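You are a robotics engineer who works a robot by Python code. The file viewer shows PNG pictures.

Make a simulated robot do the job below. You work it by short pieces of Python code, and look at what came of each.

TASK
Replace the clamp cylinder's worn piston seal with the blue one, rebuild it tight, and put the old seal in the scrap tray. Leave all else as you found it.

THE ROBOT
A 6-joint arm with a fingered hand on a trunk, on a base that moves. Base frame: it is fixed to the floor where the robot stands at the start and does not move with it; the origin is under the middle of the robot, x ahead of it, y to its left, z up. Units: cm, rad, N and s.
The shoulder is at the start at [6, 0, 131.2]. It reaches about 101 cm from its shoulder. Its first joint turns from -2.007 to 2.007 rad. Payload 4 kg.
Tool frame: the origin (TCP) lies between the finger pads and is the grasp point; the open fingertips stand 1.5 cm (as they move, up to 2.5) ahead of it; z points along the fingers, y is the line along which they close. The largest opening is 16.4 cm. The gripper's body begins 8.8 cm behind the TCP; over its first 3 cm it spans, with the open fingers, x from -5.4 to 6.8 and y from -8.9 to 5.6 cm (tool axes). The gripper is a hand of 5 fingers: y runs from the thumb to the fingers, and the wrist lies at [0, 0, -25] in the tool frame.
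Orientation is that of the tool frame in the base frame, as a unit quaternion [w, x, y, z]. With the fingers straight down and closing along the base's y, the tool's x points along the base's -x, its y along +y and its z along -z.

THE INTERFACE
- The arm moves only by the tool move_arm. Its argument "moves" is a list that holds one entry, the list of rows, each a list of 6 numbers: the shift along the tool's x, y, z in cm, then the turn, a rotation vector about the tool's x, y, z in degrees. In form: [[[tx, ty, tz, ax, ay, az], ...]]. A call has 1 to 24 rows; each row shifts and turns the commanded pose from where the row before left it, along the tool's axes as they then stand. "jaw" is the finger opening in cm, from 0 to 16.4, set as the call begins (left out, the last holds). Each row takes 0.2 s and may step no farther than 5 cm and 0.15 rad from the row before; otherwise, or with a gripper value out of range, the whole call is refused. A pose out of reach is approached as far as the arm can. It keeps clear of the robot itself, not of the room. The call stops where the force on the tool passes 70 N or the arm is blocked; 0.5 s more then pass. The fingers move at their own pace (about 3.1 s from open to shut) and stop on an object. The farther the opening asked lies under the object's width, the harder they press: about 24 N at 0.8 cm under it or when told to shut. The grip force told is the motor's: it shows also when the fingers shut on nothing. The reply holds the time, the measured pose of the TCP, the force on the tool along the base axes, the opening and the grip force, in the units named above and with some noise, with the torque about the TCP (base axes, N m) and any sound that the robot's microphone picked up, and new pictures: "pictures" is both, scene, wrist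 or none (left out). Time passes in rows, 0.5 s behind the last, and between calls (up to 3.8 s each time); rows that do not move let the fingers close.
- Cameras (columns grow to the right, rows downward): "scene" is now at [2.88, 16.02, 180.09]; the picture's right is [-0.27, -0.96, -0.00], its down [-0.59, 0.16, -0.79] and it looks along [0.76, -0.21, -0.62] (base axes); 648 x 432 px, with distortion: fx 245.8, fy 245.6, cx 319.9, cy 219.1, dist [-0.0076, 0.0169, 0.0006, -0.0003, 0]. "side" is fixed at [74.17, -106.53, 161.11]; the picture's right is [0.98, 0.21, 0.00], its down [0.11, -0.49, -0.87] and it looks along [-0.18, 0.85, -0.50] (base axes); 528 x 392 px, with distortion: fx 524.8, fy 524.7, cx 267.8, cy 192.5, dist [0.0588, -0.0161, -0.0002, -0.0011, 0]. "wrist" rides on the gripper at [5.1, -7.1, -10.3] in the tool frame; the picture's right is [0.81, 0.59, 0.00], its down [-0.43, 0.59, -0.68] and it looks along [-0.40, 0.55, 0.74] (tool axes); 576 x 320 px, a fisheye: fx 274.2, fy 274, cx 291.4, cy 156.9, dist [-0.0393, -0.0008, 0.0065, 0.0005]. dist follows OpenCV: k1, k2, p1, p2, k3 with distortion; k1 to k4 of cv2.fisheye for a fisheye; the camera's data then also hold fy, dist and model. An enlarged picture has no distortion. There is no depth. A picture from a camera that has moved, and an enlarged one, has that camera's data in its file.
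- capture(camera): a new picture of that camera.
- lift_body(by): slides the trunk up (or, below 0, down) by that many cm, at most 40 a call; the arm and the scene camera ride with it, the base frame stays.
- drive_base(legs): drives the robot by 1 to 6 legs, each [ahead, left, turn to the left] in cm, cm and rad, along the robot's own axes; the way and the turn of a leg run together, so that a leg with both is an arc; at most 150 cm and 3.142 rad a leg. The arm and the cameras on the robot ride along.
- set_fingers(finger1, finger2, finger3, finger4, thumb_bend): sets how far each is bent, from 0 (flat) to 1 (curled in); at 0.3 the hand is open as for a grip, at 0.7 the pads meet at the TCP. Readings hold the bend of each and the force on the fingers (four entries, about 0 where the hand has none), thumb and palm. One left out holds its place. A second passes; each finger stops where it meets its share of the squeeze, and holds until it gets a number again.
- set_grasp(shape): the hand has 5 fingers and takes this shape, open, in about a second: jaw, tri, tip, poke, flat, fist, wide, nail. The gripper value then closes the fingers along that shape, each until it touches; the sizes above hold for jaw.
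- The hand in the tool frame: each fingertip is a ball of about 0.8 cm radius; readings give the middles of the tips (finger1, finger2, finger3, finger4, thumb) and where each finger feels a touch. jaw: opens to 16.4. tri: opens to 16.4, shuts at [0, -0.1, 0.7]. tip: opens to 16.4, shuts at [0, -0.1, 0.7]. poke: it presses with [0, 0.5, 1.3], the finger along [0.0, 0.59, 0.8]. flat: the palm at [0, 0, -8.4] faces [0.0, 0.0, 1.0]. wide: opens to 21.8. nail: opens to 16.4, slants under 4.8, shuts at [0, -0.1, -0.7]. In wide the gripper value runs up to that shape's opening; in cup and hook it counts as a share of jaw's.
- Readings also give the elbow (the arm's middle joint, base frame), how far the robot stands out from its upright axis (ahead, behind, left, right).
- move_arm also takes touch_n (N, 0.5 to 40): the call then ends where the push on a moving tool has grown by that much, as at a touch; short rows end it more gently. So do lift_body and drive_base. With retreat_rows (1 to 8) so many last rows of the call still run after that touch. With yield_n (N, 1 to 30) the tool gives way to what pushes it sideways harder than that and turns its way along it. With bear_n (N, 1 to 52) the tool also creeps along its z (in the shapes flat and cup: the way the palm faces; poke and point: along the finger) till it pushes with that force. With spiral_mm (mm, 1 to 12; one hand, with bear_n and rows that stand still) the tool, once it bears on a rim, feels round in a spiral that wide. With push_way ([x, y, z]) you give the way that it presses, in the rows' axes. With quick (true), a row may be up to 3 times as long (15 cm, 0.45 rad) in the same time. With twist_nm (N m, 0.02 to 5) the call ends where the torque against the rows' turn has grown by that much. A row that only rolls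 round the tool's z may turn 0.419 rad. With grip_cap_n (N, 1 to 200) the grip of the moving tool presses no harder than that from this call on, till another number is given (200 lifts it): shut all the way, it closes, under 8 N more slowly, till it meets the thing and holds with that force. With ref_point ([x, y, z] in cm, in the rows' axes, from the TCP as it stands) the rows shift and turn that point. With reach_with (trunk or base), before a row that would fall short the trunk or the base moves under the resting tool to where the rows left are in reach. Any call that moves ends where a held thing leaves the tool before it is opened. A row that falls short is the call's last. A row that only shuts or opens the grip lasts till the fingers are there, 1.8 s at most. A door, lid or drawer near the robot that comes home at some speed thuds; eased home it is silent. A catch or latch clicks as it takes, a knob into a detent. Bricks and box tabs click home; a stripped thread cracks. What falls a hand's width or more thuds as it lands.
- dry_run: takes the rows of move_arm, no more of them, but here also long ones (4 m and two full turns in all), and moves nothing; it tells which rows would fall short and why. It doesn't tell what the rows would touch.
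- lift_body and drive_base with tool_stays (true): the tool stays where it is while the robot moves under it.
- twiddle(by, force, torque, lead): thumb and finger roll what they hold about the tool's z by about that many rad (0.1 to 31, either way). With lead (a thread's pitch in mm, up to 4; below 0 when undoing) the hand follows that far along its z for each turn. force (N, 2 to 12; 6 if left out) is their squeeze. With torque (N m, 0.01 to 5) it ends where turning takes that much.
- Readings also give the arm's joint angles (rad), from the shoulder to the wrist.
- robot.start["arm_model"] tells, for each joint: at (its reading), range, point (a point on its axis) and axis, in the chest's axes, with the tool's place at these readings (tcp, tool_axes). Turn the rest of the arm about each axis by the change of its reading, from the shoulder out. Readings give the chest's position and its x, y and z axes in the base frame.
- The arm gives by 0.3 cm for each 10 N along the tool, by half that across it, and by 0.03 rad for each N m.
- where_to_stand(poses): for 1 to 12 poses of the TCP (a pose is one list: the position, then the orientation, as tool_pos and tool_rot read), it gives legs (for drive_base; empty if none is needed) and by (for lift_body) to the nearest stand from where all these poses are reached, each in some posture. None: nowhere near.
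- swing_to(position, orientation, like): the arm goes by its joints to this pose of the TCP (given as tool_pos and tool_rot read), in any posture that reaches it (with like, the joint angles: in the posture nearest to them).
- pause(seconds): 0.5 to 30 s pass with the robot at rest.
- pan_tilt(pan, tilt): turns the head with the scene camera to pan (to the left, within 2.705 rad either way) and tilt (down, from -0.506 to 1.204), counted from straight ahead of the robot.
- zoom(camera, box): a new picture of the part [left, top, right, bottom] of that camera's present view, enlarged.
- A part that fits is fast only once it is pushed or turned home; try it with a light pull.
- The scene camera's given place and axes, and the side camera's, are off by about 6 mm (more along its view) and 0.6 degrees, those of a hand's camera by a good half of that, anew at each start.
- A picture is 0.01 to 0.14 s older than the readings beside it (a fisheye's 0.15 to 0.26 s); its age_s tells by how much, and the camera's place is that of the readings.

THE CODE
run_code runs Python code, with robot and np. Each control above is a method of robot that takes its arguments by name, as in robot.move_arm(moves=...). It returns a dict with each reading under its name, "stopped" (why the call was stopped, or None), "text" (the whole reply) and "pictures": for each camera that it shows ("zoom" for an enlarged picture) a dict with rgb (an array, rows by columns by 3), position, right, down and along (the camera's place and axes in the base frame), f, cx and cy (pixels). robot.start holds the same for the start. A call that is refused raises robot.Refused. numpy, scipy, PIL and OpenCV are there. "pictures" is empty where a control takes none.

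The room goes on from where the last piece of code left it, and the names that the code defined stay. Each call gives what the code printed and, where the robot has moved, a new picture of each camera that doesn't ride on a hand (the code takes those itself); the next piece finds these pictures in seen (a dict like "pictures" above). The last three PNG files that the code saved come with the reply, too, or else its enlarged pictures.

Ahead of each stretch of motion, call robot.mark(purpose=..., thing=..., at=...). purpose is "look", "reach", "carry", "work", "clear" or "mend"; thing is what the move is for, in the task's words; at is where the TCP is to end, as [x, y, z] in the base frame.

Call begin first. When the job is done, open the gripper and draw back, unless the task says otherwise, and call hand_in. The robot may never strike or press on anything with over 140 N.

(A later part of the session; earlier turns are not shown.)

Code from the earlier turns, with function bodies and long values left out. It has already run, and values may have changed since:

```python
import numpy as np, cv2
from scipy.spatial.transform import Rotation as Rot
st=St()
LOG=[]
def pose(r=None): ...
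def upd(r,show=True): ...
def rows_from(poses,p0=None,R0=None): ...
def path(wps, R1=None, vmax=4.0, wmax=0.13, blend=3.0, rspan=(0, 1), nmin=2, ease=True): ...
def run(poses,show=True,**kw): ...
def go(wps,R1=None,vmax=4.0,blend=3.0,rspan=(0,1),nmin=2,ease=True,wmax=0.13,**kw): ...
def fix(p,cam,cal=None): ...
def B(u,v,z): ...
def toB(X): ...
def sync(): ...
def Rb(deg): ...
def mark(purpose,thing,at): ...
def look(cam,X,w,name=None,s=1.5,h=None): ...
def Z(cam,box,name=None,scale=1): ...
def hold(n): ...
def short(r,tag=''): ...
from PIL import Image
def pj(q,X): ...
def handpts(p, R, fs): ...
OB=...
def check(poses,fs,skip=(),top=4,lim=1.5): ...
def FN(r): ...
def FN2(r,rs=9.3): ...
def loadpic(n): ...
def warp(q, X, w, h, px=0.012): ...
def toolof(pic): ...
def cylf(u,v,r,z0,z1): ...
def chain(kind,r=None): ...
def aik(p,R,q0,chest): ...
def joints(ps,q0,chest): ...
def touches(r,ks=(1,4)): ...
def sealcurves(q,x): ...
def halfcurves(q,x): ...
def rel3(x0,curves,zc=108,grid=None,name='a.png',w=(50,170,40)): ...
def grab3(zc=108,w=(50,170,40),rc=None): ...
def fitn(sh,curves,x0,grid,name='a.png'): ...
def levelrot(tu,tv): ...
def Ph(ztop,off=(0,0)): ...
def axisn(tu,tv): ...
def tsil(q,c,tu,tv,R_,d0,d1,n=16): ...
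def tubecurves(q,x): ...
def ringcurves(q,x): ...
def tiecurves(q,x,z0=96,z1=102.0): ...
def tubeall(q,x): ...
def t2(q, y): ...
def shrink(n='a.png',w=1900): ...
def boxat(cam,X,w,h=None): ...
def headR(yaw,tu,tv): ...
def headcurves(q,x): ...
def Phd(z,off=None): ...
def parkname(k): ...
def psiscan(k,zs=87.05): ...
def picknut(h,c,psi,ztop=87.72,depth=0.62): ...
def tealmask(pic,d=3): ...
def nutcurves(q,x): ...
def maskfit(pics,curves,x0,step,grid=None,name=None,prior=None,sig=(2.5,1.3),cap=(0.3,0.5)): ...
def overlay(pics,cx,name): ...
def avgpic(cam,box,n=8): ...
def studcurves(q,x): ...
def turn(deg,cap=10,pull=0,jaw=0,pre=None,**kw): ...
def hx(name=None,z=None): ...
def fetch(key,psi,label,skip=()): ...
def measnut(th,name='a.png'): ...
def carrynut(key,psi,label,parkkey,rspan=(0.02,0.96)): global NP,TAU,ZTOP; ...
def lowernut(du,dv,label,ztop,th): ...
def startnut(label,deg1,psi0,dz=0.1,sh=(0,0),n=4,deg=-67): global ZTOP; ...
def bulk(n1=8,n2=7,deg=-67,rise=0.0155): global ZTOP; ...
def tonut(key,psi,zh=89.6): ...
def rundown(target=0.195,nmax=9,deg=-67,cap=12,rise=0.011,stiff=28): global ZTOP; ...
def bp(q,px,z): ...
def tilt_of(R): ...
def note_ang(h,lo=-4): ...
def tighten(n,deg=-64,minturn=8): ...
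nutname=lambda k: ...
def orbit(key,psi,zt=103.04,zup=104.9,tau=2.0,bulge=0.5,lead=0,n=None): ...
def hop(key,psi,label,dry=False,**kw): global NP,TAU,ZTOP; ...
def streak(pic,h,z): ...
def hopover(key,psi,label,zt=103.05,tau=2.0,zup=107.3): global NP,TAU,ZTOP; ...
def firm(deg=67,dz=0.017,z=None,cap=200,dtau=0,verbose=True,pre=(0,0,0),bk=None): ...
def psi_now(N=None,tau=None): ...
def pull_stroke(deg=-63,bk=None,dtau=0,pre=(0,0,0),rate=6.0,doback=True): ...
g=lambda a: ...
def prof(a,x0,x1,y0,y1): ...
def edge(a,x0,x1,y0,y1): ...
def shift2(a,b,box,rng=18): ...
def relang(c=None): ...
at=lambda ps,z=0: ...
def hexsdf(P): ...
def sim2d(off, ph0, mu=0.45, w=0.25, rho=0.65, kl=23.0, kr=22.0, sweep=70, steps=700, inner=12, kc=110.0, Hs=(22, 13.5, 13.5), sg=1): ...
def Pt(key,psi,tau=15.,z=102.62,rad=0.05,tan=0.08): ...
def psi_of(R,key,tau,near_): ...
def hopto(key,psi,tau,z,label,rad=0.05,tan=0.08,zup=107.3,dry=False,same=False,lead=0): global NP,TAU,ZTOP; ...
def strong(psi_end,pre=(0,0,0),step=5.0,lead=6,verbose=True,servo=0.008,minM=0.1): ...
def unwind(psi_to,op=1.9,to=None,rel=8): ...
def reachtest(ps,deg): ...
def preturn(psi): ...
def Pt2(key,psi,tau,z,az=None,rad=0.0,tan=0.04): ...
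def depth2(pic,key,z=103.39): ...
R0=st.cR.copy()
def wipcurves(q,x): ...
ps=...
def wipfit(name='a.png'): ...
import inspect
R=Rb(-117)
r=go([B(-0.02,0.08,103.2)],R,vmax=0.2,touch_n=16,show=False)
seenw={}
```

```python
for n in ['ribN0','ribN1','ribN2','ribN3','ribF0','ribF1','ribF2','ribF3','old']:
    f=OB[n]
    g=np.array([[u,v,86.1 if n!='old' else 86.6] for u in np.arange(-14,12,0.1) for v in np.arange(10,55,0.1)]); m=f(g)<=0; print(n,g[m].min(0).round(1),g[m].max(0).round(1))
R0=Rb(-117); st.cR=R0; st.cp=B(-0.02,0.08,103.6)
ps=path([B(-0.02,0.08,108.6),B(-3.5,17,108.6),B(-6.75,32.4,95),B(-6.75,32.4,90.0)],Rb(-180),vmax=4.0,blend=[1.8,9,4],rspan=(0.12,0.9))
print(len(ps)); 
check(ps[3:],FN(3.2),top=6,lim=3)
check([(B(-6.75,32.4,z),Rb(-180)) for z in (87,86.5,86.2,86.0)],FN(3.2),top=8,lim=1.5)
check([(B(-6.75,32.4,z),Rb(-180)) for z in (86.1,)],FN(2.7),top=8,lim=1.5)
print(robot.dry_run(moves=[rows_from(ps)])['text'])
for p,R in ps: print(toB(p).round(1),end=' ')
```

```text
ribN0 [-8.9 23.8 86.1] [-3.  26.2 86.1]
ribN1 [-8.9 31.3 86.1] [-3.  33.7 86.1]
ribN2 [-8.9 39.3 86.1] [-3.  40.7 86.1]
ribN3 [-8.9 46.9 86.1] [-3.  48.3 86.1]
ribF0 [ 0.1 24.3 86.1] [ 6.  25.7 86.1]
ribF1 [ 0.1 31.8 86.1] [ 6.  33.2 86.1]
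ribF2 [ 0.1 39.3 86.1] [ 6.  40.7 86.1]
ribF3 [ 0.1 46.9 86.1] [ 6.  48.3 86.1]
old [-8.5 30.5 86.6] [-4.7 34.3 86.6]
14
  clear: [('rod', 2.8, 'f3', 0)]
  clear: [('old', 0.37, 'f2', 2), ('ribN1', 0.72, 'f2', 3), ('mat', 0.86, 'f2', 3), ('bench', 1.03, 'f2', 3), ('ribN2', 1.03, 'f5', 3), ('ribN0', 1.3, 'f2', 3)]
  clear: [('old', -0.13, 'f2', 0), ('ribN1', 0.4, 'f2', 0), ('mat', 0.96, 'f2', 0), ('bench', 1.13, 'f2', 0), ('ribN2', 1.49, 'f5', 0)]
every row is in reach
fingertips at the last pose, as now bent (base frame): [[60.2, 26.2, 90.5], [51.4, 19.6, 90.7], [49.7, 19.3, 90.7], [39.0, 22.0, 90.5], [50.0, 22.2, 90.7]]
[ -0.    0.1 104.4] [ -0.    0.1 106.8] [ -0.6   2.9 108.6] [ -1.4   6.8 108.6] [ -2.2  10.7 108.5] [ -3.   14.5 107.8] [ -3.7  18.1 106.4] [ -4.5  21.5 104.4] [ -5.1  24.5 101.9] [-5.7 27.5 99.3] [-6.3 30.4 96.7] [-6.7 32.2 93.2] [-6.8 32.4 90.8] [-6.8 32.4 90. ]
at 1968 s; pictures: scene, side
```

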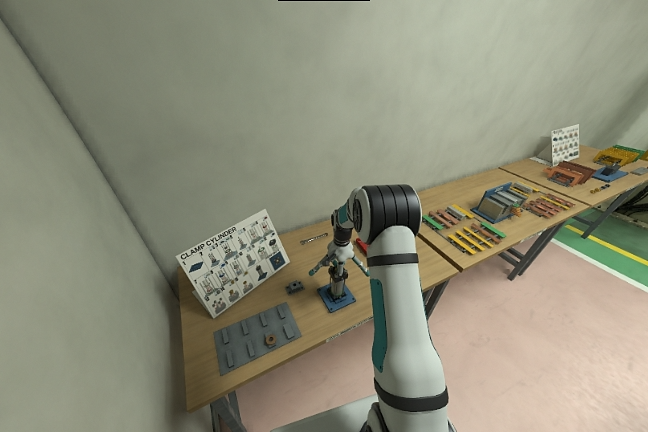

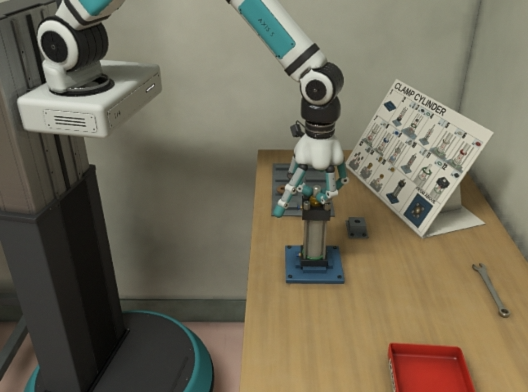

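```python
st.cR=Rb(-117); st.cp=B(-0.02,0.08,103.2)
ps=path([B(-0.02,0.08,108.6),B(-3.5,17,108.6),B(-6.75,32.4,95),B(-6.75,32.4,90.0)],Rb(-180),vmax=3.5,blend=[1.8,9,4],rspan=(0.14,0.9))
mark('reach','old seal',ps[-1][0])
r=run(hold(1)+ps,jaw=4.8,show=False); short(r); print(r['fingertips'],r['bend'])
cw=Z('wrist',[215,70,375,230],None,1); cd=look('side',B(-6.7,32.4,87),40,None,1.5); cs=look('scene',B(-6.7,32.4,87),36,None,1)
x,s=maskfit([cw,cd],sealcurves,[-6.75,32.4,87.05,0,0],[0.06,0.06,0.06,2,2],[[-0.3,0,0.3]]*2+[[0],[0],[0]],name='a.png',prior=lambda x:0.05*((x[2]-87.05)/0.3)**2+0.0005*(x[3]**2+x[4]**2)); print(x,s,toB(toolof(cw)[0]))
look('side',B(0,0,103.5),60,'b.png',1.5)
```

```text
t=1972.9 B=[-6.59 32.63 90.33] F=[-0.1, 0.5, 0.4] Mz=-0.02 w=4.87 g=0.2 ff=[0.0, 0.0, 0.0] 
[[11.21, -3.65, -1.1], [1.87, 2.57, -0.76], [-1.9, 2.57, -0.72], [-11.23, -3.54, -0.99], [0.01, -3.19, -0.7]] [0.0, 0.63, 0.63, 0.0, 0.52]
[-6.691 32.227 86.982  1.208  1.511] 0.341 [-6.543 32.435 90.14 ]
at 1973 s; pictures: scene, side, a.png, b.png
```

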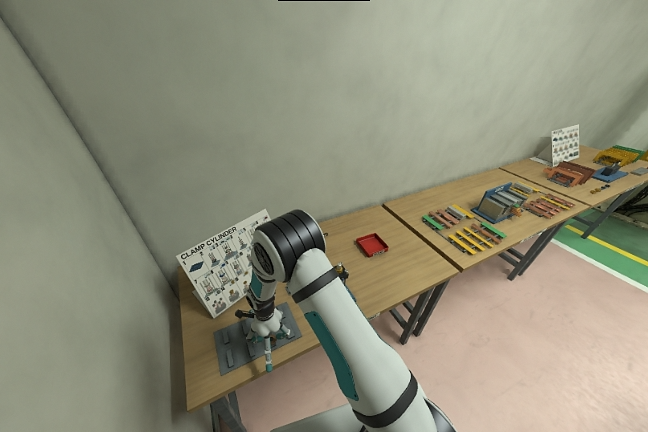

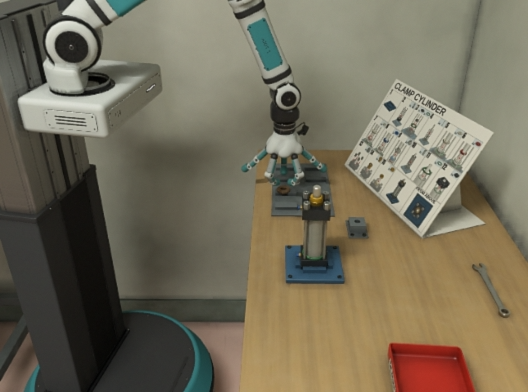

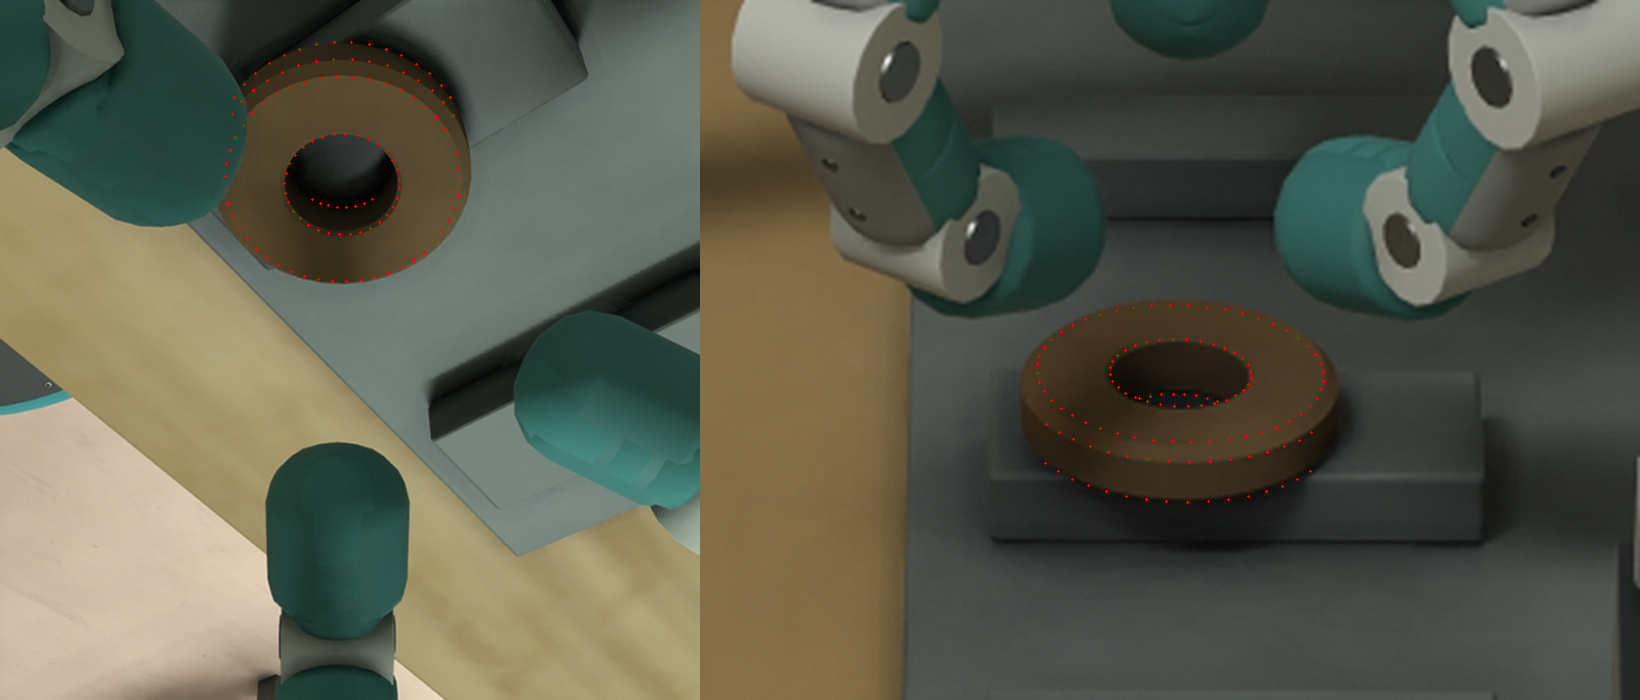

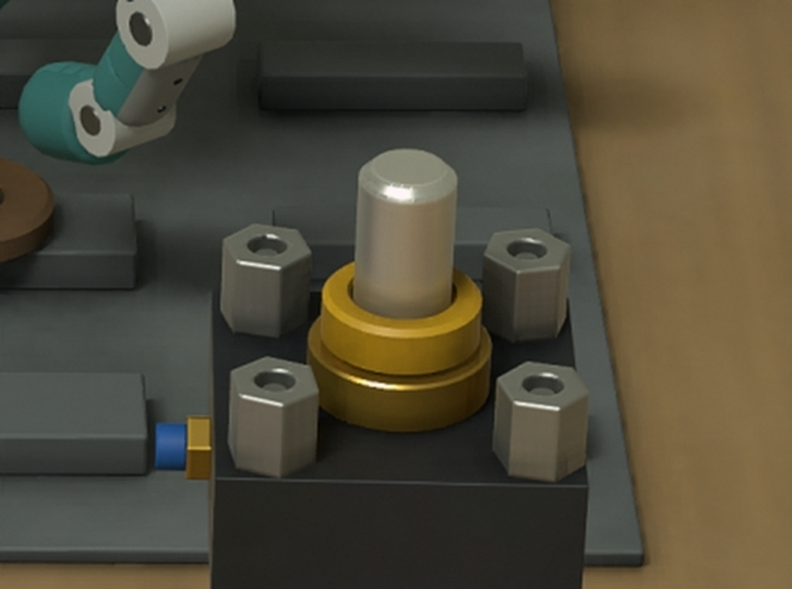

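```python
R=st.cR.copy(); p0=toB(st.cp)
g=p0+np.array([-0.15,-0.21,-4.18])
mark('reach','old seal',B(*g))
r=go([B(g[0],g[1],p0[2]-1.8),B(*g)],R,vmax=1.2,blend=0.8,touch_n=3,show=False); short(r); touches(r,ks=(1,2,4))
if not r['stopped']:
    r=run(hold(1),jaw=0,grip_cap_n=10,show=False); short(r); touches(r,ks=(1,2,4))
cw=Z('wrist',[215,70,375,230],'a.png',1); cd=look('side',B(-6.7,32.4,87),40,'b.png',1.5)
```

```text
t=1975.1 B=[-6.66 32.32 85.9 ] F=[0.6, 0.3, -0.4] Mz=0.0 w=4.87 g=0.1 ff=[0.0, 0.1, 0.0] 
 t=1976.6 B=[-6.66 32.32 85.93] F=[-0.1, 0.8, 0.5] Mz=0.03 w=3.3 g=10.0 ff=[5.0, 6.0, 9.0] 
     |2: F5.0 tip[-5.37 30.48 86.64] c[-5.58 30.91 86.72] |3: F6.0 tip[-8.05 30.45 86.72] c[-7.84 30.91 86.68] |5: F9.0 tip[-6.63 34.93 86.71] c[-6.64 34.34 86.75]
at 1977 s; pictures: scene, side, a.png, b.png
```

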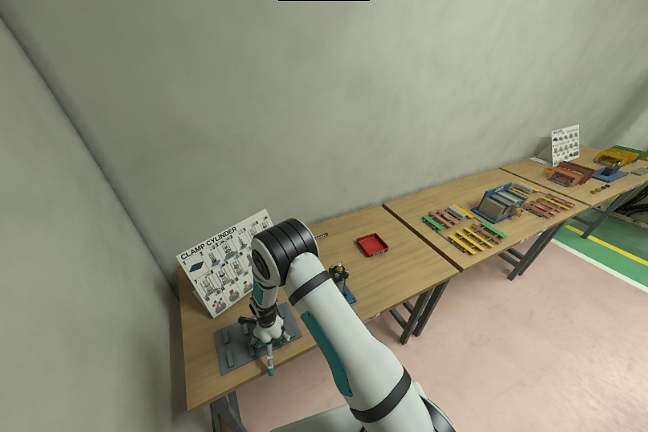

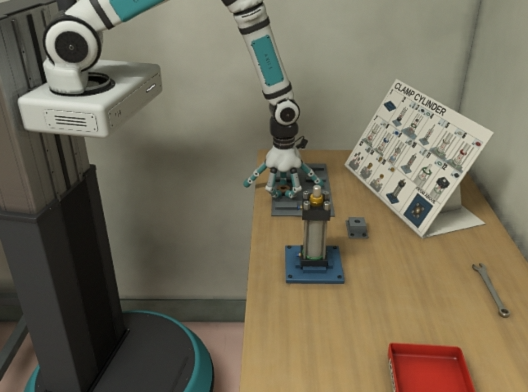

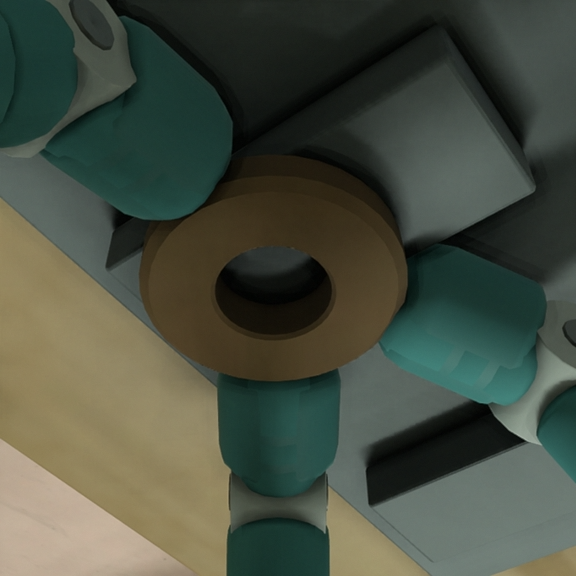

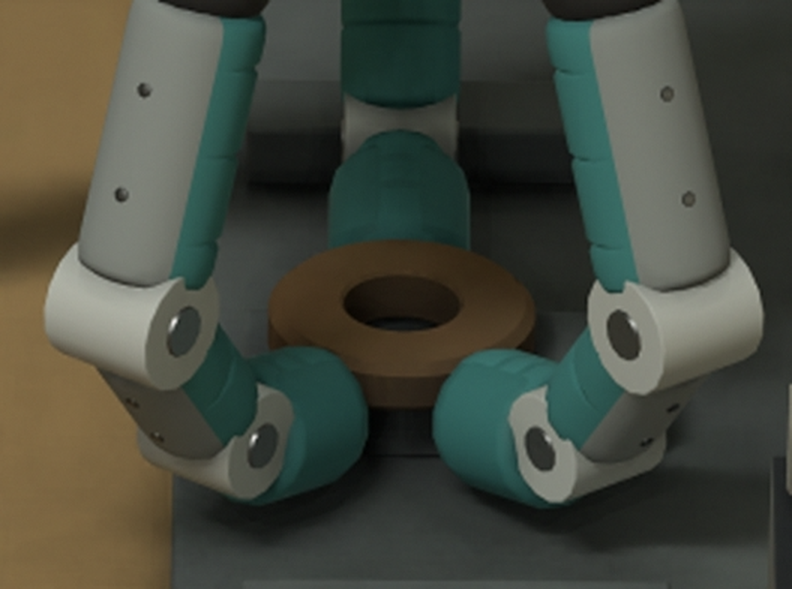

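```python
ct=Z('scene',[348,222,398,268],'a.png',1.5); qt=fix(ct,'scene'); print(ct['rgb'].shape)
cl=Z('scene',[360,250,480,360],'b.png',1.5); ql=fix(cl,'scene'); print(cl['rgb'].shape)
cs=Z('side',[370,320,490,392],'c.png',1.5); qs_=fix(cs,'side'); print(cs['rgb'].shape)
```

```text
(436, 648, 3)
(436, 648, 3)
(393, 528, 3)
at 1977 s; pictures: a.png, b.png, c.png
```

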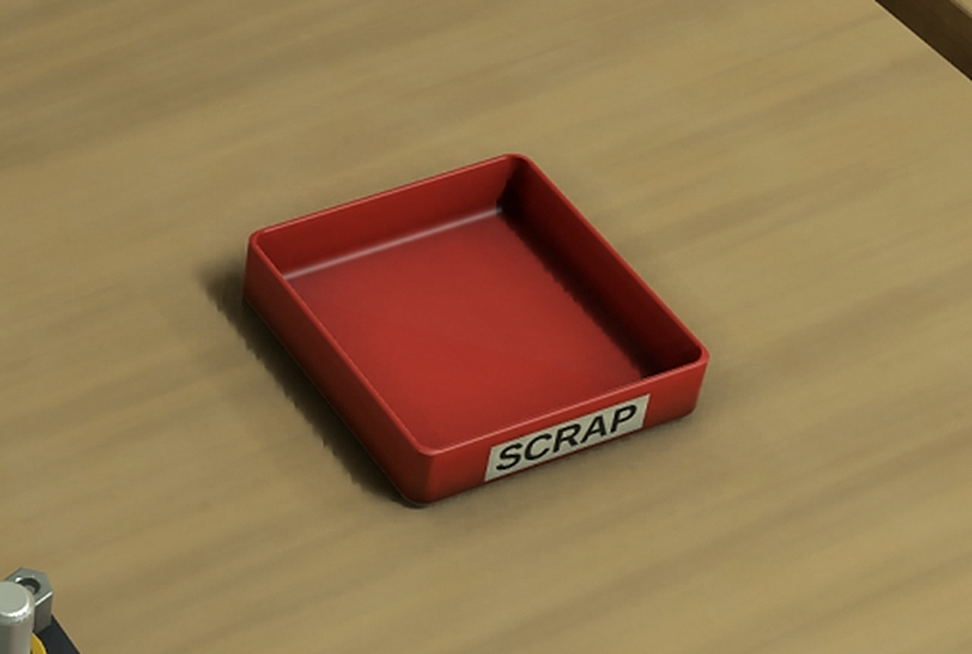

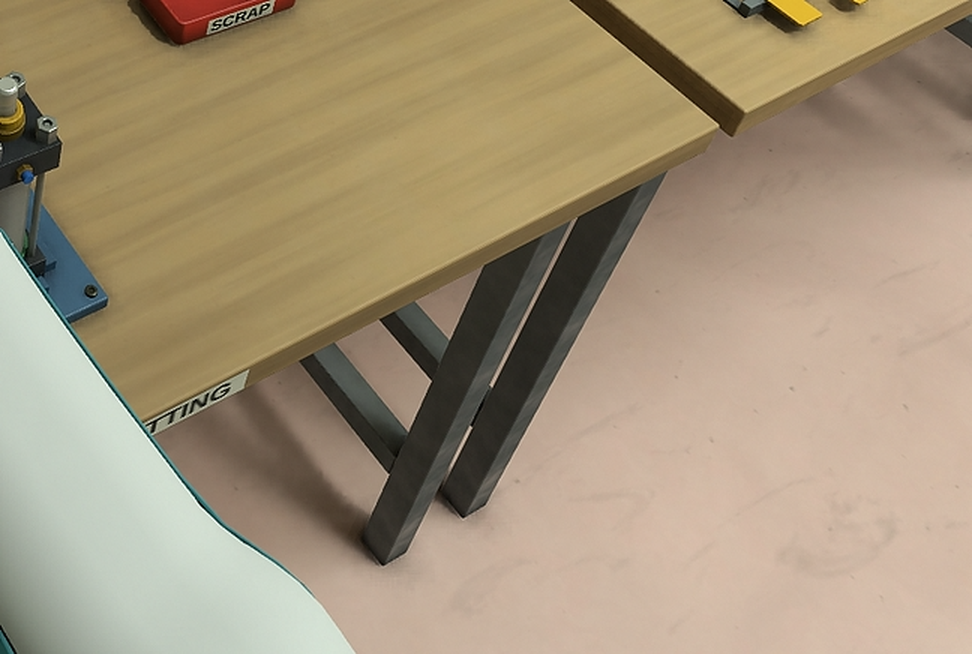

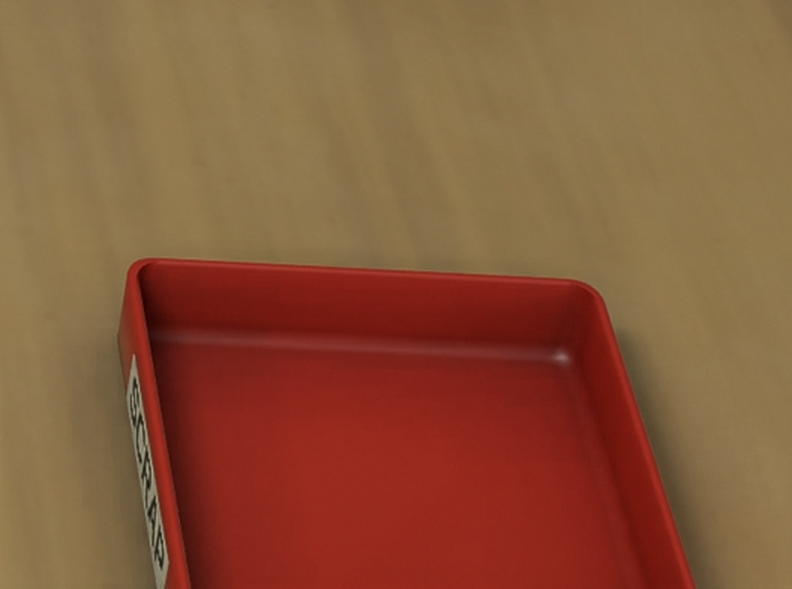

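```python
cor=[(246,231),(518,149),(713,358),(425,457)]
for z in (87.5,88.0,88.5):
    print(z,[bp(qt,np.array(c)/1.5,z)[:2] for c in cor],'| side',[bp(qs_,np.array(c)/1.5,z)[:2] for c in [(125,257),(600,281)]])
print('bottom',[bp(qt,np.array(c)/1.5,84.9)[:2] for c in [(240,305),(418,512),(700,415)]])
for c in [(383,565),(465,517)]: x=bp(ql,np.array(c)/1.5,0); print('leg',x,B(*x).round(1))
print('bench corner',B(*bp(ql,np.array((718,127))/1.5,84.9)).round(1), B(*bp(ql,np.array((140,420))/1.5,84.9)).round(1))
```

```text
87.5 [array([ 25.61, -27.47]), array([ 24.89, -40.06]), array([ 12.05, -39.42]), array([ 12.64, -26.62])] | side [array([ 12.47, -25.95]), array([ 25.51, -26.63])]
88.0 [array([ 25.18, -27.12]), array([ 24.47, -39.64]), array([ 11.7 , -39.01]), array([ 12.28, -26.27])] | side [array([ 12.33, -26.43]), array([ 25.28, -27.11])]
88.5 [array([ 24.75, -26.77]), array([ 24.04, -39.22]), array([ 11.34, -38.59]), array([ 11.92, -25.93])] | side [array([ 12.19, -26.91]), array([ 25.05, -27.59])]
bottom [array([ 24.38, -26.71]), array([ 12.35, -26.55]), array([ 11.7 , -39.15])]
leg [ -8.88 -56.25   0.  ] [ 65.6 -66.8   0. ]
leg [ -8.96 -69.5    0.  ] [ 68.2 -79.8   0. ]
bench corner [ 60.8 -73.8  84.9] [ 49.3 -16.4  84.9]
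at 1977 s; pictures: none, as the robot has not moved
```

```python
TC=np.array([18.5,-33.05]); TA=np.radians(-3)
def trayf(P):
    d=P[:,:2]-TC; c,s=np.cos(TA),np.sin(TA); x=np.abs(d[:,0]*c+d[:,1]*s); y=np.abs(-d[:,0]*s+d[:,1]*c)
    out=np.hypot(np.maximum(x-6.4,0),np.maximum(y-6.4,0)); inn=np.maximum(6.05-np.maximum(x,y),0)
    return np.hypot(np.maximum(out,inn),np.maximum(P[:,2]-87.95,0))
OB['tray']=trayf
for dv in (0,-0.4,-0.8):
    for rr in (2.6,3.0):
        print(dv,rr,end=''); check([(B(TC[0],TC[1]+dv,z),Rb(-183)) for z in (89,88,87,86,85.5)],FN(rr),skip=('bench',),top=2,lim=3)
DR=np.array([15.0,-25.0,0]); PT=B(TC[0],TC[1]-0.4,85.5); P1=PT-DR; P1[2]=110.5; print(PT,P1,toB(P1))
p0=toB(st.cp)
ps=path([B(p0[0],p0[1],95),B(-1.0,18.5,110.5),P1],Rb(-183),vmax=3.5,blend=[5,9],rspan=(0.2,0.9))
check(ps[2:],FN(2.6),skip=('old',),top=5,lim=5)
print(len(ps),robot.dry_run(moves=[rows_from(ps)])['text'])
q0=np.array(st.r['joint angles']); ch=np.array(st.r['chest position'])
print(joints(ps[::4]+[ps[-1]],q0,ch).round(2)); print(joints([(PT-DR+[0,0,k],Rb(-183)) for k in (25,15,5,0)],joints(ps,q0,ch)[-1],ch).round(2))
```

```text
0 2.6  clear: [('tray', -0.32, 'f5', 4)]
0 3.0  clear: [('tray', -0.59, 'f5', 4)]
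-0.4 2.6  clear: [('tray', -0.05, 'f5', 4)]
-0.4 3.0  clear: [('tray', -0.21, 'f5', 4)]
-0.8 2.6  clear: [('tray', -0.12, 'f2', 4)]
-0.8 3.0  clear: [('tray', -0.28, 'f3', 4)]
[ 87.961 -39.013  85.5  ] [ 72.961 -14.013 110.5  ] [  8.737  -5.978 110.5  ]
  clear: [('rod', 4.82, 'f3', 11)]
19 every row is in reach
fingertips at the last pose, as now bent (base frame): [[82.9, -9.1, 111.0], [74.6, -15.8, 111.3], [71.8, -16.2, 111.3], [62.3, -12.3, 110.7], [72.6, -11.5, 111.3]]
[[-0.43  0.96  0.    1.84  0.    0.34  1.8 ]
 [-0.37  0.69  0.    1.93  0.    0.52  1.74]
 [-0.19  0.55  0.    1.85  0.    0.74  1.58]
 [ 0.02  0.63  0.    1.61  0.    0.9   1.39]
 [ 0.18  0.86  0.    1.22  0.    1.07  1.24]
 [ 0.21  0.92  0.    1.11  0.    1.12  1.21]]
[[0.21 0.92 0.   1.11 0.   1.12 1.21]
 [0.21 1.07 0.   1.1  0.   0.97 1.21]
 [0.21 1.26 0.   1.   0.   0.88 1.21]
 [0.21 1.38 0.   0.91 0.   0.85 1.21]]
at 1977 s; pictures: scene, side
```

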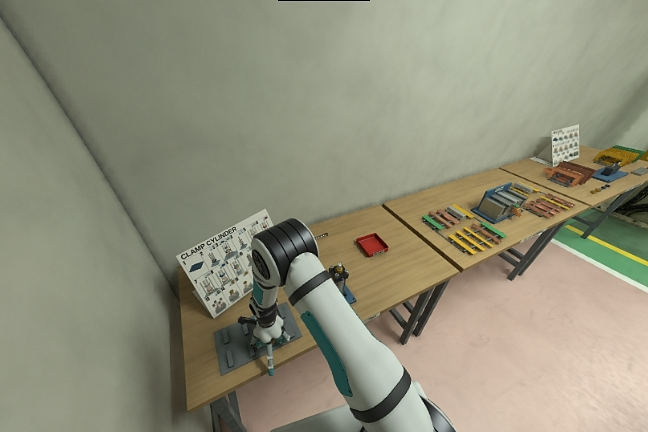

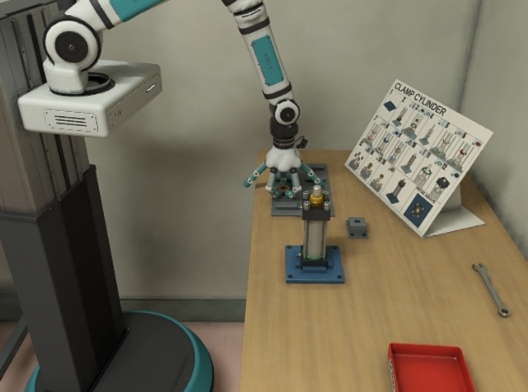

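```python
print([np.round(j,2) for j in chain('nail',2.6)],[np.round(j,2) for j in chain('nail',3.0)])
def clr(u,v,z,psi,rr=2.95):
    P,rad,lab=handpts(B(u,v,z),Rb(psi),FN(rr)); d=trayf(P)-rad; j=np.argmin(d); return d[j],lab[j]
for z in (85.5,86.0,86.5):
    for psi in (-228,-213,-198,-183,-168,-153,-138):
        best=max((clr(TC[0]+du,TC[1]+dv,z,psi)[0],du,dv) for du in np.arange(-1.5,1.6,0.25) for dv in np.arange(-1.5,1.6,0.25))
        print(z,psi,np.round(best,2),end=' | ')
    print()
```

```text
[array([ 4.6 , -8.95]), array([ 6.44, -3.85]), array([ 4.56, -0.96]), array([ 2.6 , -0.75])] [array([ 4.6 , -8.95]), array([ 6.68, -3.95]), array([ 4.96, -0.96]), array([ 3.  , -0.75])]
85.5 -228 [0.12 1.   0.75] | 85.5 -213 [-0.22  1.5   0.25] | 85.5 -198 [-0.3 -1.   0. ] | 85.5 -183 [-0.08 -1.5  -0.5 ] | 85.5 -168 [-0.28 -1.5   0.  ] | 85.5 -153 [-0.2 -1.5  0.5] | 85.5 -138 [ 0.12 -0.75  1.  ] | 
86.0 -228 [0.34 0.75 0.75] | 86.0 -213 [-0.02  1.5   0.25] | 86.0 -198 [-0.1 -1.   0. ] | 86.0 -183 [ 0.14 -1.   -0.5 ] | 86.0 -168 [-0.08 -1.5   0.  ] | 86.0 -153 [-0.02 -1.5   0.5 ] | 86.0 -138 [ 0.34 -0.75  0.75] | 
86.5 -228 [0.61 0.75 0.75] | 86.5 -213 [0.22 1.5  0.25] | 86.5 -198 [ 0.11 -0.75  0.  ] | 86.5 -183 [ 0.37 -0.5  -0.5 ] | 86.5 -168 [ 0.14 -1.5   0.  ] | 86.5 -153 [ 0.19 -1.5   0.5 ] | 86.5 -138 [ 0.61 -0.75  0.75] |
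at 1977 s; pictures: none, as the robot has not moved
```

```python
PT=B(TC[0]-0.75,TC[1]+0.8,86.1); P1=PT-DR; P1[2]=110.5
p0=toB(st.cp)
ps=path([B(p0[0],p0[1],95),B(-1.0,18.5,110.5),P1],Rb(-138),vmax=3.2,blend=[5,9],rspan=(0.15,0.9))
c=check(ps[3:],FN(2.6),skip=('old',),top=5,lim=5)
if c>2:
    mark('carry','old seal',PT)
    r=run(ps,show=False); short(r); touches(r,ks=(1,2,4))
    cw=Z('wrist',[215,70,375,230],'a.png',1)
```

```text
clear: > 5
 t=1981.7 B=[  7.93  -4.9  110.53] F=[0.1, -0.3, -0.1] Mz=0.0 w=3.3 g=10.3 ff=[5.5, 5.4, 9.3] 
     |2: F5.5 tip[ 10.12  -5.41 111.24] c[  9.7   -5.28 111.31] |3: F5.4 tip[  8.15  -7.23 111.32] c[  8.02  -6.63 111.35] |5: F9.3 tip[  6.21  -2.95 111.3 ] c[  6.61  -3.42 111.3 ]
at 1982 s; pictures: scene, side, a.png
```

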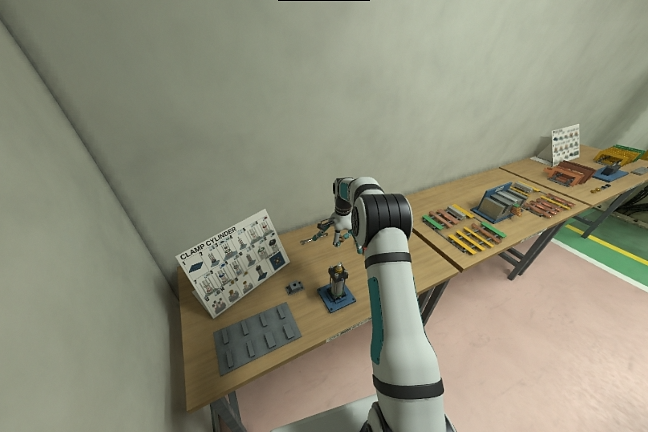

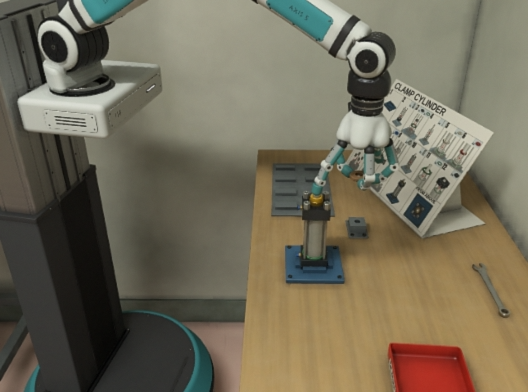

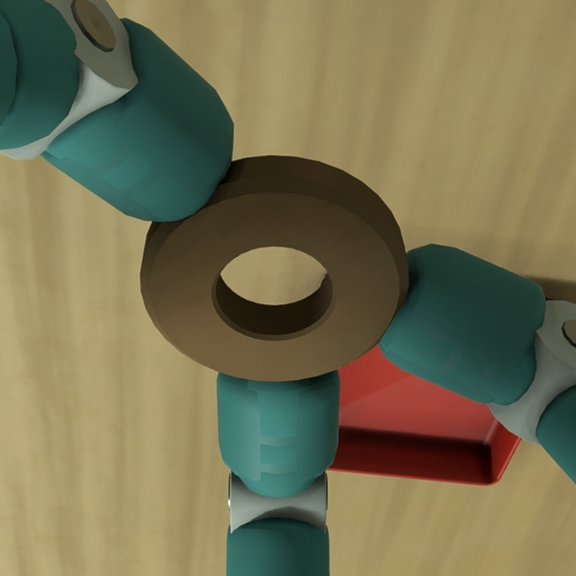

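```python
def sbs(n,X,w,name,W=6.5,H=7.5,px=0.012,cam='side'):
    a=loadpic(n); b=look(cam,B(*X),w,None,1)
    A=warp(a,X,W,H,px); Bm=warp(b,X,W,H,px); Image.fromarray(np.hstack([A,Bm])).save(name); return A,Bm
A,Bm=sbs(17,(0,0,103.2),55,'a.png',W=8.5,H=8)
A2,B2=sbs(18,(0,0,88),70,'b.png',W=15,H=13,px=0.02)
A3,B3=sbs(19,(0,0,95),70,'c.png',W=20,H=26,px=0.03,cam='scene')
```

```text
at 1982 s; pictures: a.png, b.png, c.png
```

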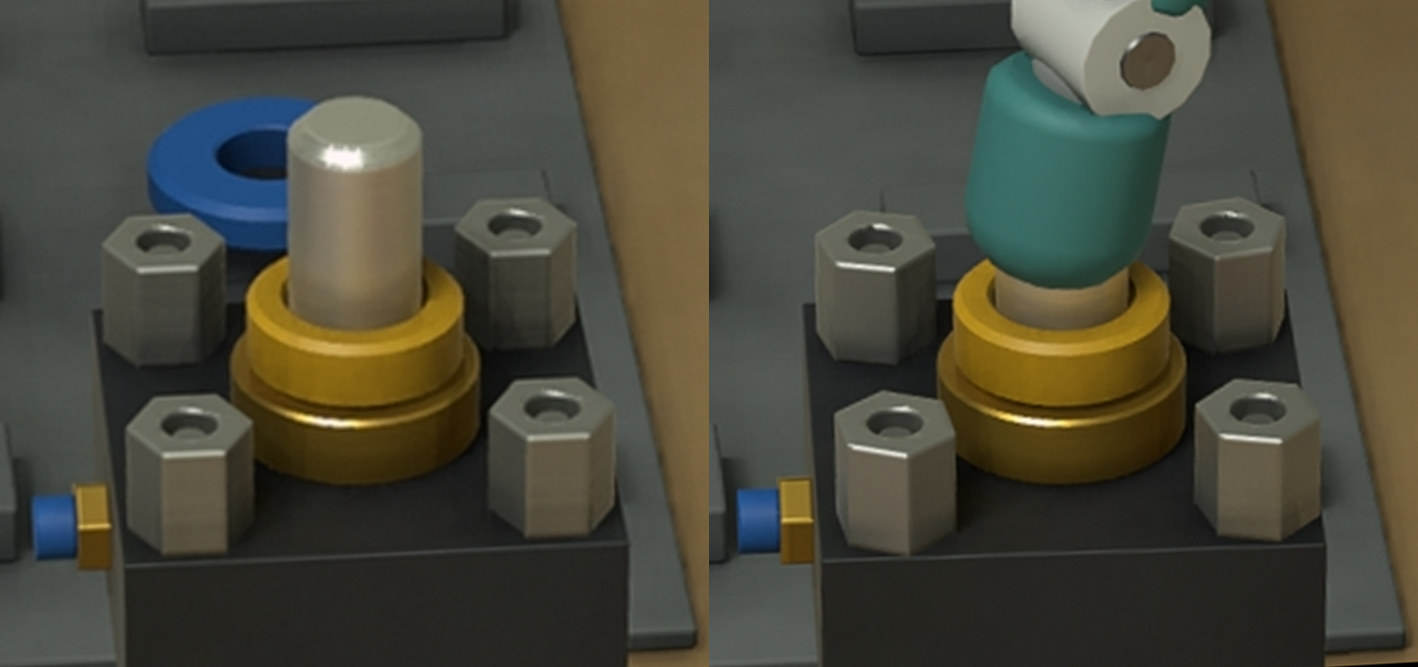

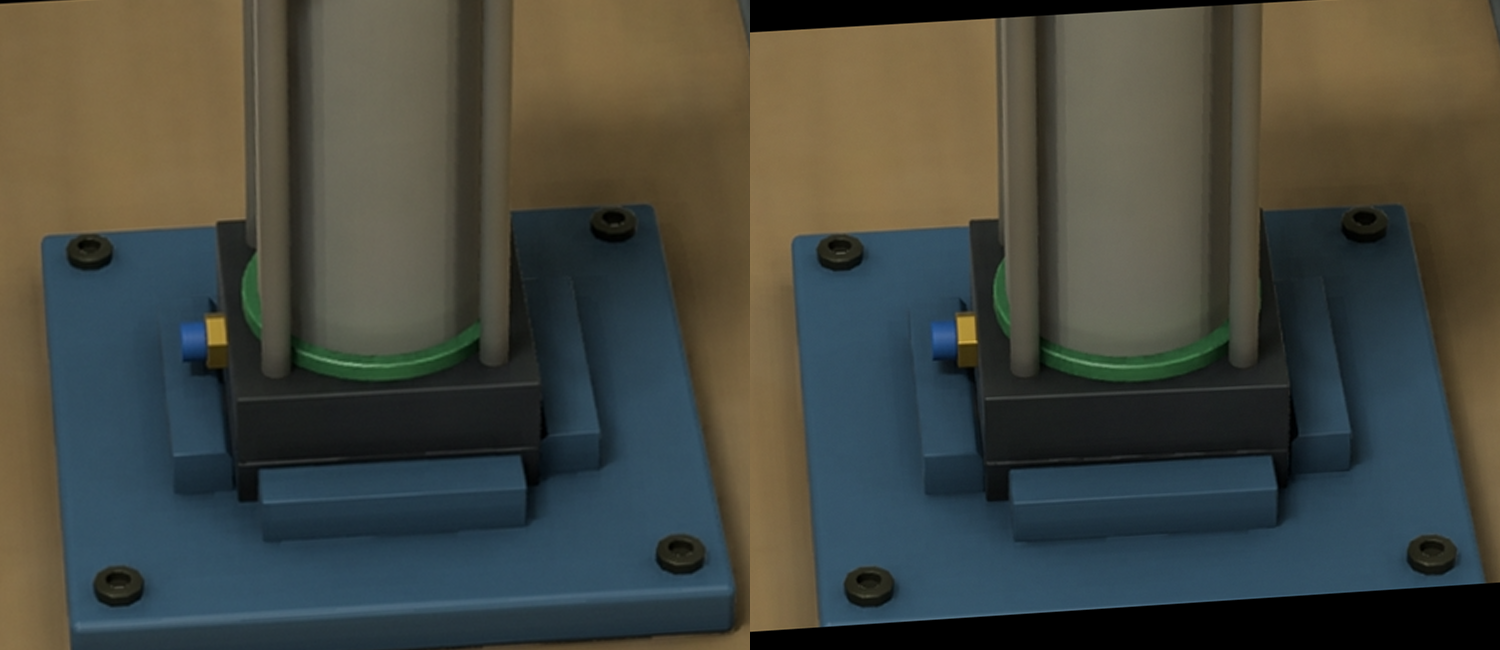

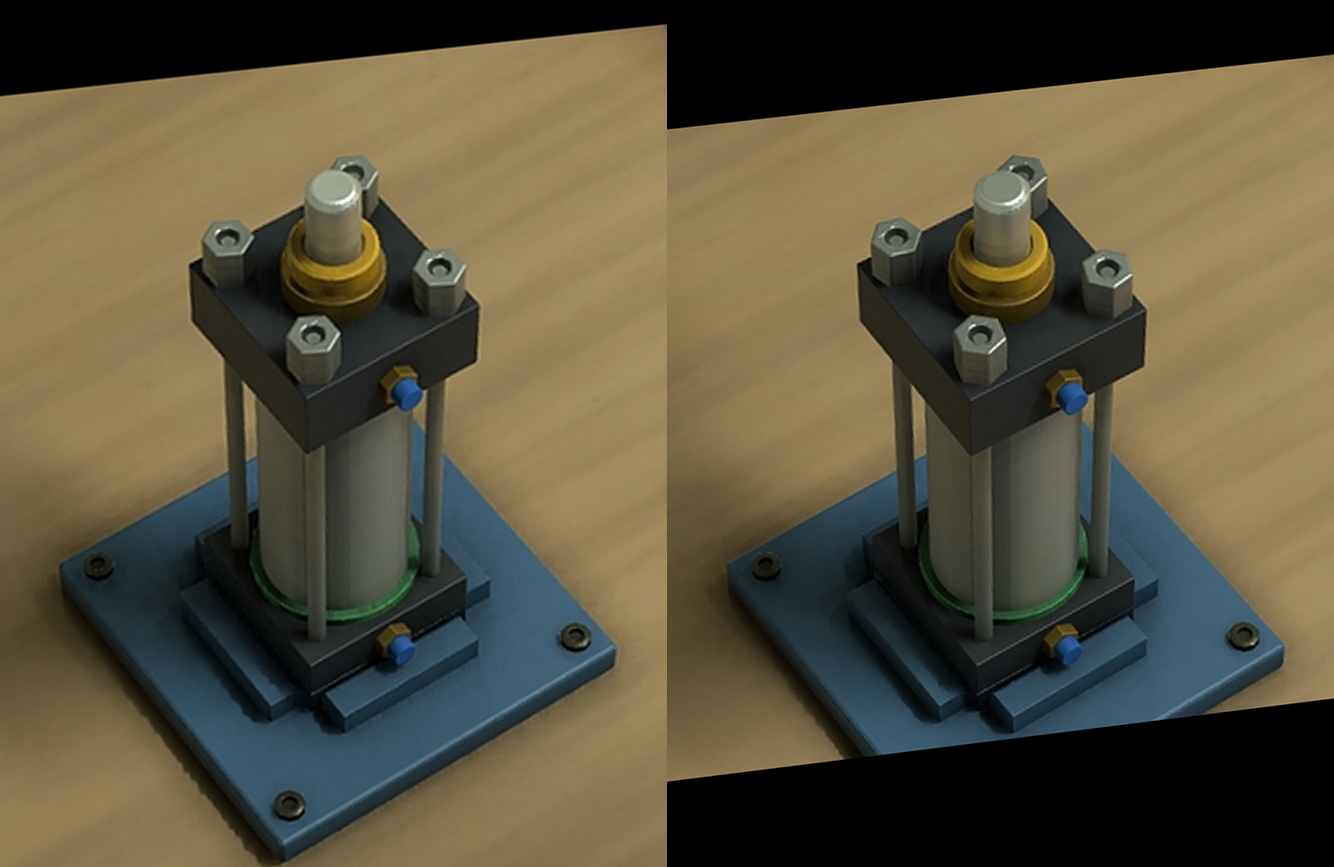

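```python
mark('carry','old seal',PT)
r=upd(robot.drive_base(legs=[[15.0,-25.0,0.0]]),False); short(r); sync()
print([l for l in r['text'].split('\n') if l.startswith(('robot x','chest pos','stands','tool_'))]); touches(r,ks=(1,2,4))
print(toB(st.cp),Rot.from_matrix(st.cR@Rb(-138).T).as_rotvec(degrees=True).round(2))
cw=Z('wrist',[190,0,390,200],'a.png',1.3); qw=fix(cw,'wrist'); print(cw['rgb'].shape)
```

```text
t=1984.1 B=[ 18.04 -32.14 110.52] F=[0.0, 0.0, -0.3] Mz=0.03 w=3.22 g=10.3 ff=[5.5, 4.8, 8.8] 
['tool_pos: [87.25, -37.82, 110.52]', 'tool_rot: [0.0, 0.895, 0.446, -0.001]', 'robot x, y, heading: [15.14, -24.73, -0.002]', 'stands out: [79.7, 35.2, 30.8, 30.8]', 'chest position: [15.44, -24.93, 131.26]']
     |2: F5.5 tip[ 20.23 -32.65 111.23] c[ 19.79 -32.43 111.34] |3: F4.8 tip[ 18.28 -34.48 111.22] c[ 18.18 -33.93 111.18] |5: F8.8 tip[ 16.32 -30.18 111.29] c[ 16.65 -30.6  111.32]
[ 18.039 -32.14  110.52 ] [-0.05  0.1  -0.42]
(576, 576, 3)
at 1984 s; pictures: scene, side, a.png
```

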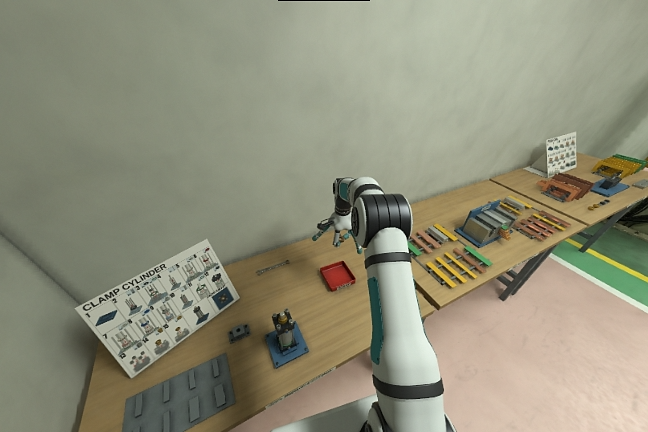

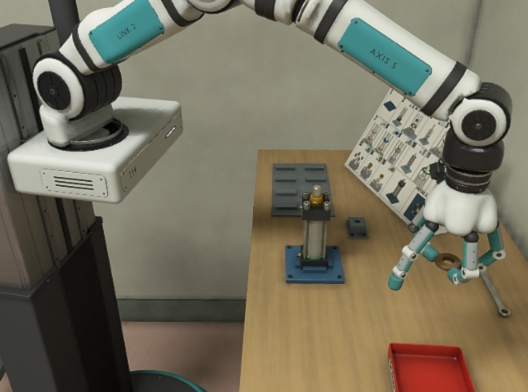

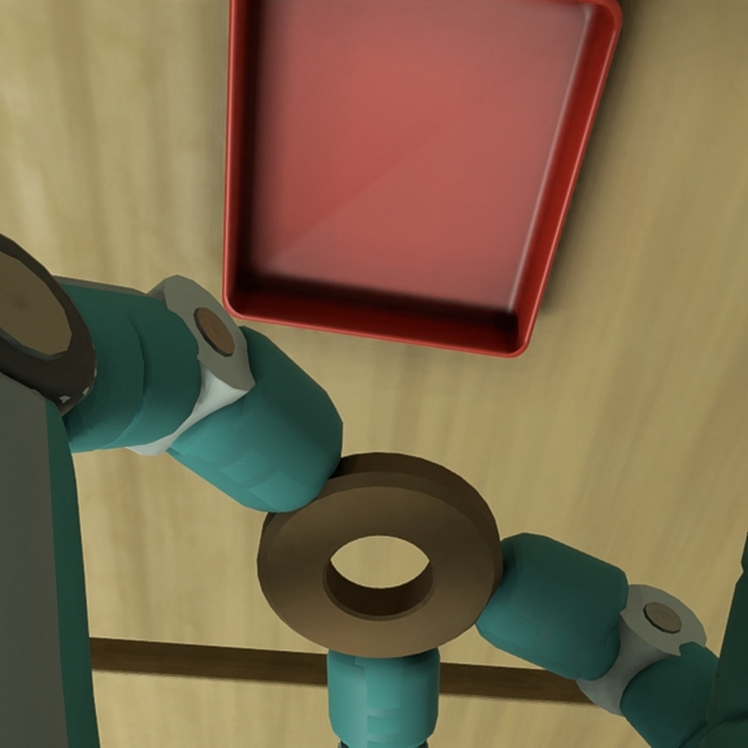

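```python
for z in (87.6,87.9,88.2): print(z,[bp(qw,np.array(c)/1.3,z)[:2] for c in [(221,316),(524,359),(626,-2)]])
print(toB(toolof(cw)[0]))
```

```text
87.6 [array([ 11.52, -39.22]), array([ 24.55, -39.83]), array([ 25.17, -26.88])]
87.9 [array([ 11.57, -39.08]), array([ 24.48, -39.69]), array([ 25.09, -26.85])]
88.2 [array([ 11.62, -38.94]), array([ 24.41, -39.54]), array([ 25.02, -26.82])]
[ 17.875 -32.21  110.464]
at 1984 s; pictures: none, as the robot has not moved
```

```python
R=Rb(-138); st.cR=pose()[1]; st.cp=B(17.95,-32.17,110.5)
tg=B(17.62,-32.2,86.0)
mark('carry','old seal',tg)
r=go([B(17.62,-32.2,100),B(17.62,-32.2,89.3)],R,vmax=3.5,show=False); short(r)
if not r['stopped']:
    r=go([tg],R,vmax=0.5,touch_n=2.5,show=False); short(r); touches(r,ks=(1,2,4))
cw=Z('wrist',[130,0,450,320],'a.png',1.3); cd=Z('side',[380,300,510,392],'b.png',1.5)
```

```text
t=1986.3 B=[ 17.53 -32.14  89.06] F=[-0.1, 0.0, 0.0] Mz=0.01 w=3.22 g=10.3 ff=[5.6, 5.5, 9.2] 
 t=1988.3 B=[ 17.62 -32.27  86.08] F=[0.7, 0.0, 1.2] Mz=0.02 w=3.24 g=9.7 ff=[5.6, 5.7, 9.9] 
     |2: F5.6 tip[ 19.86 -32.61  86.85] c[ 19.25 -32.46  86.83] |3: F5.7 tip[ 17.82 -34.47  86.97] c[ 17.81 -33.9   86.9 ] |4: F1.4 c[  9.1 -36.1  85. ] |5: F9.9 tip[ 15.92 -30.31  86.77] c[ 16.2  -30.72  86.81]
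at 1988 s; pictures: scene, side, a.png, b.png
```

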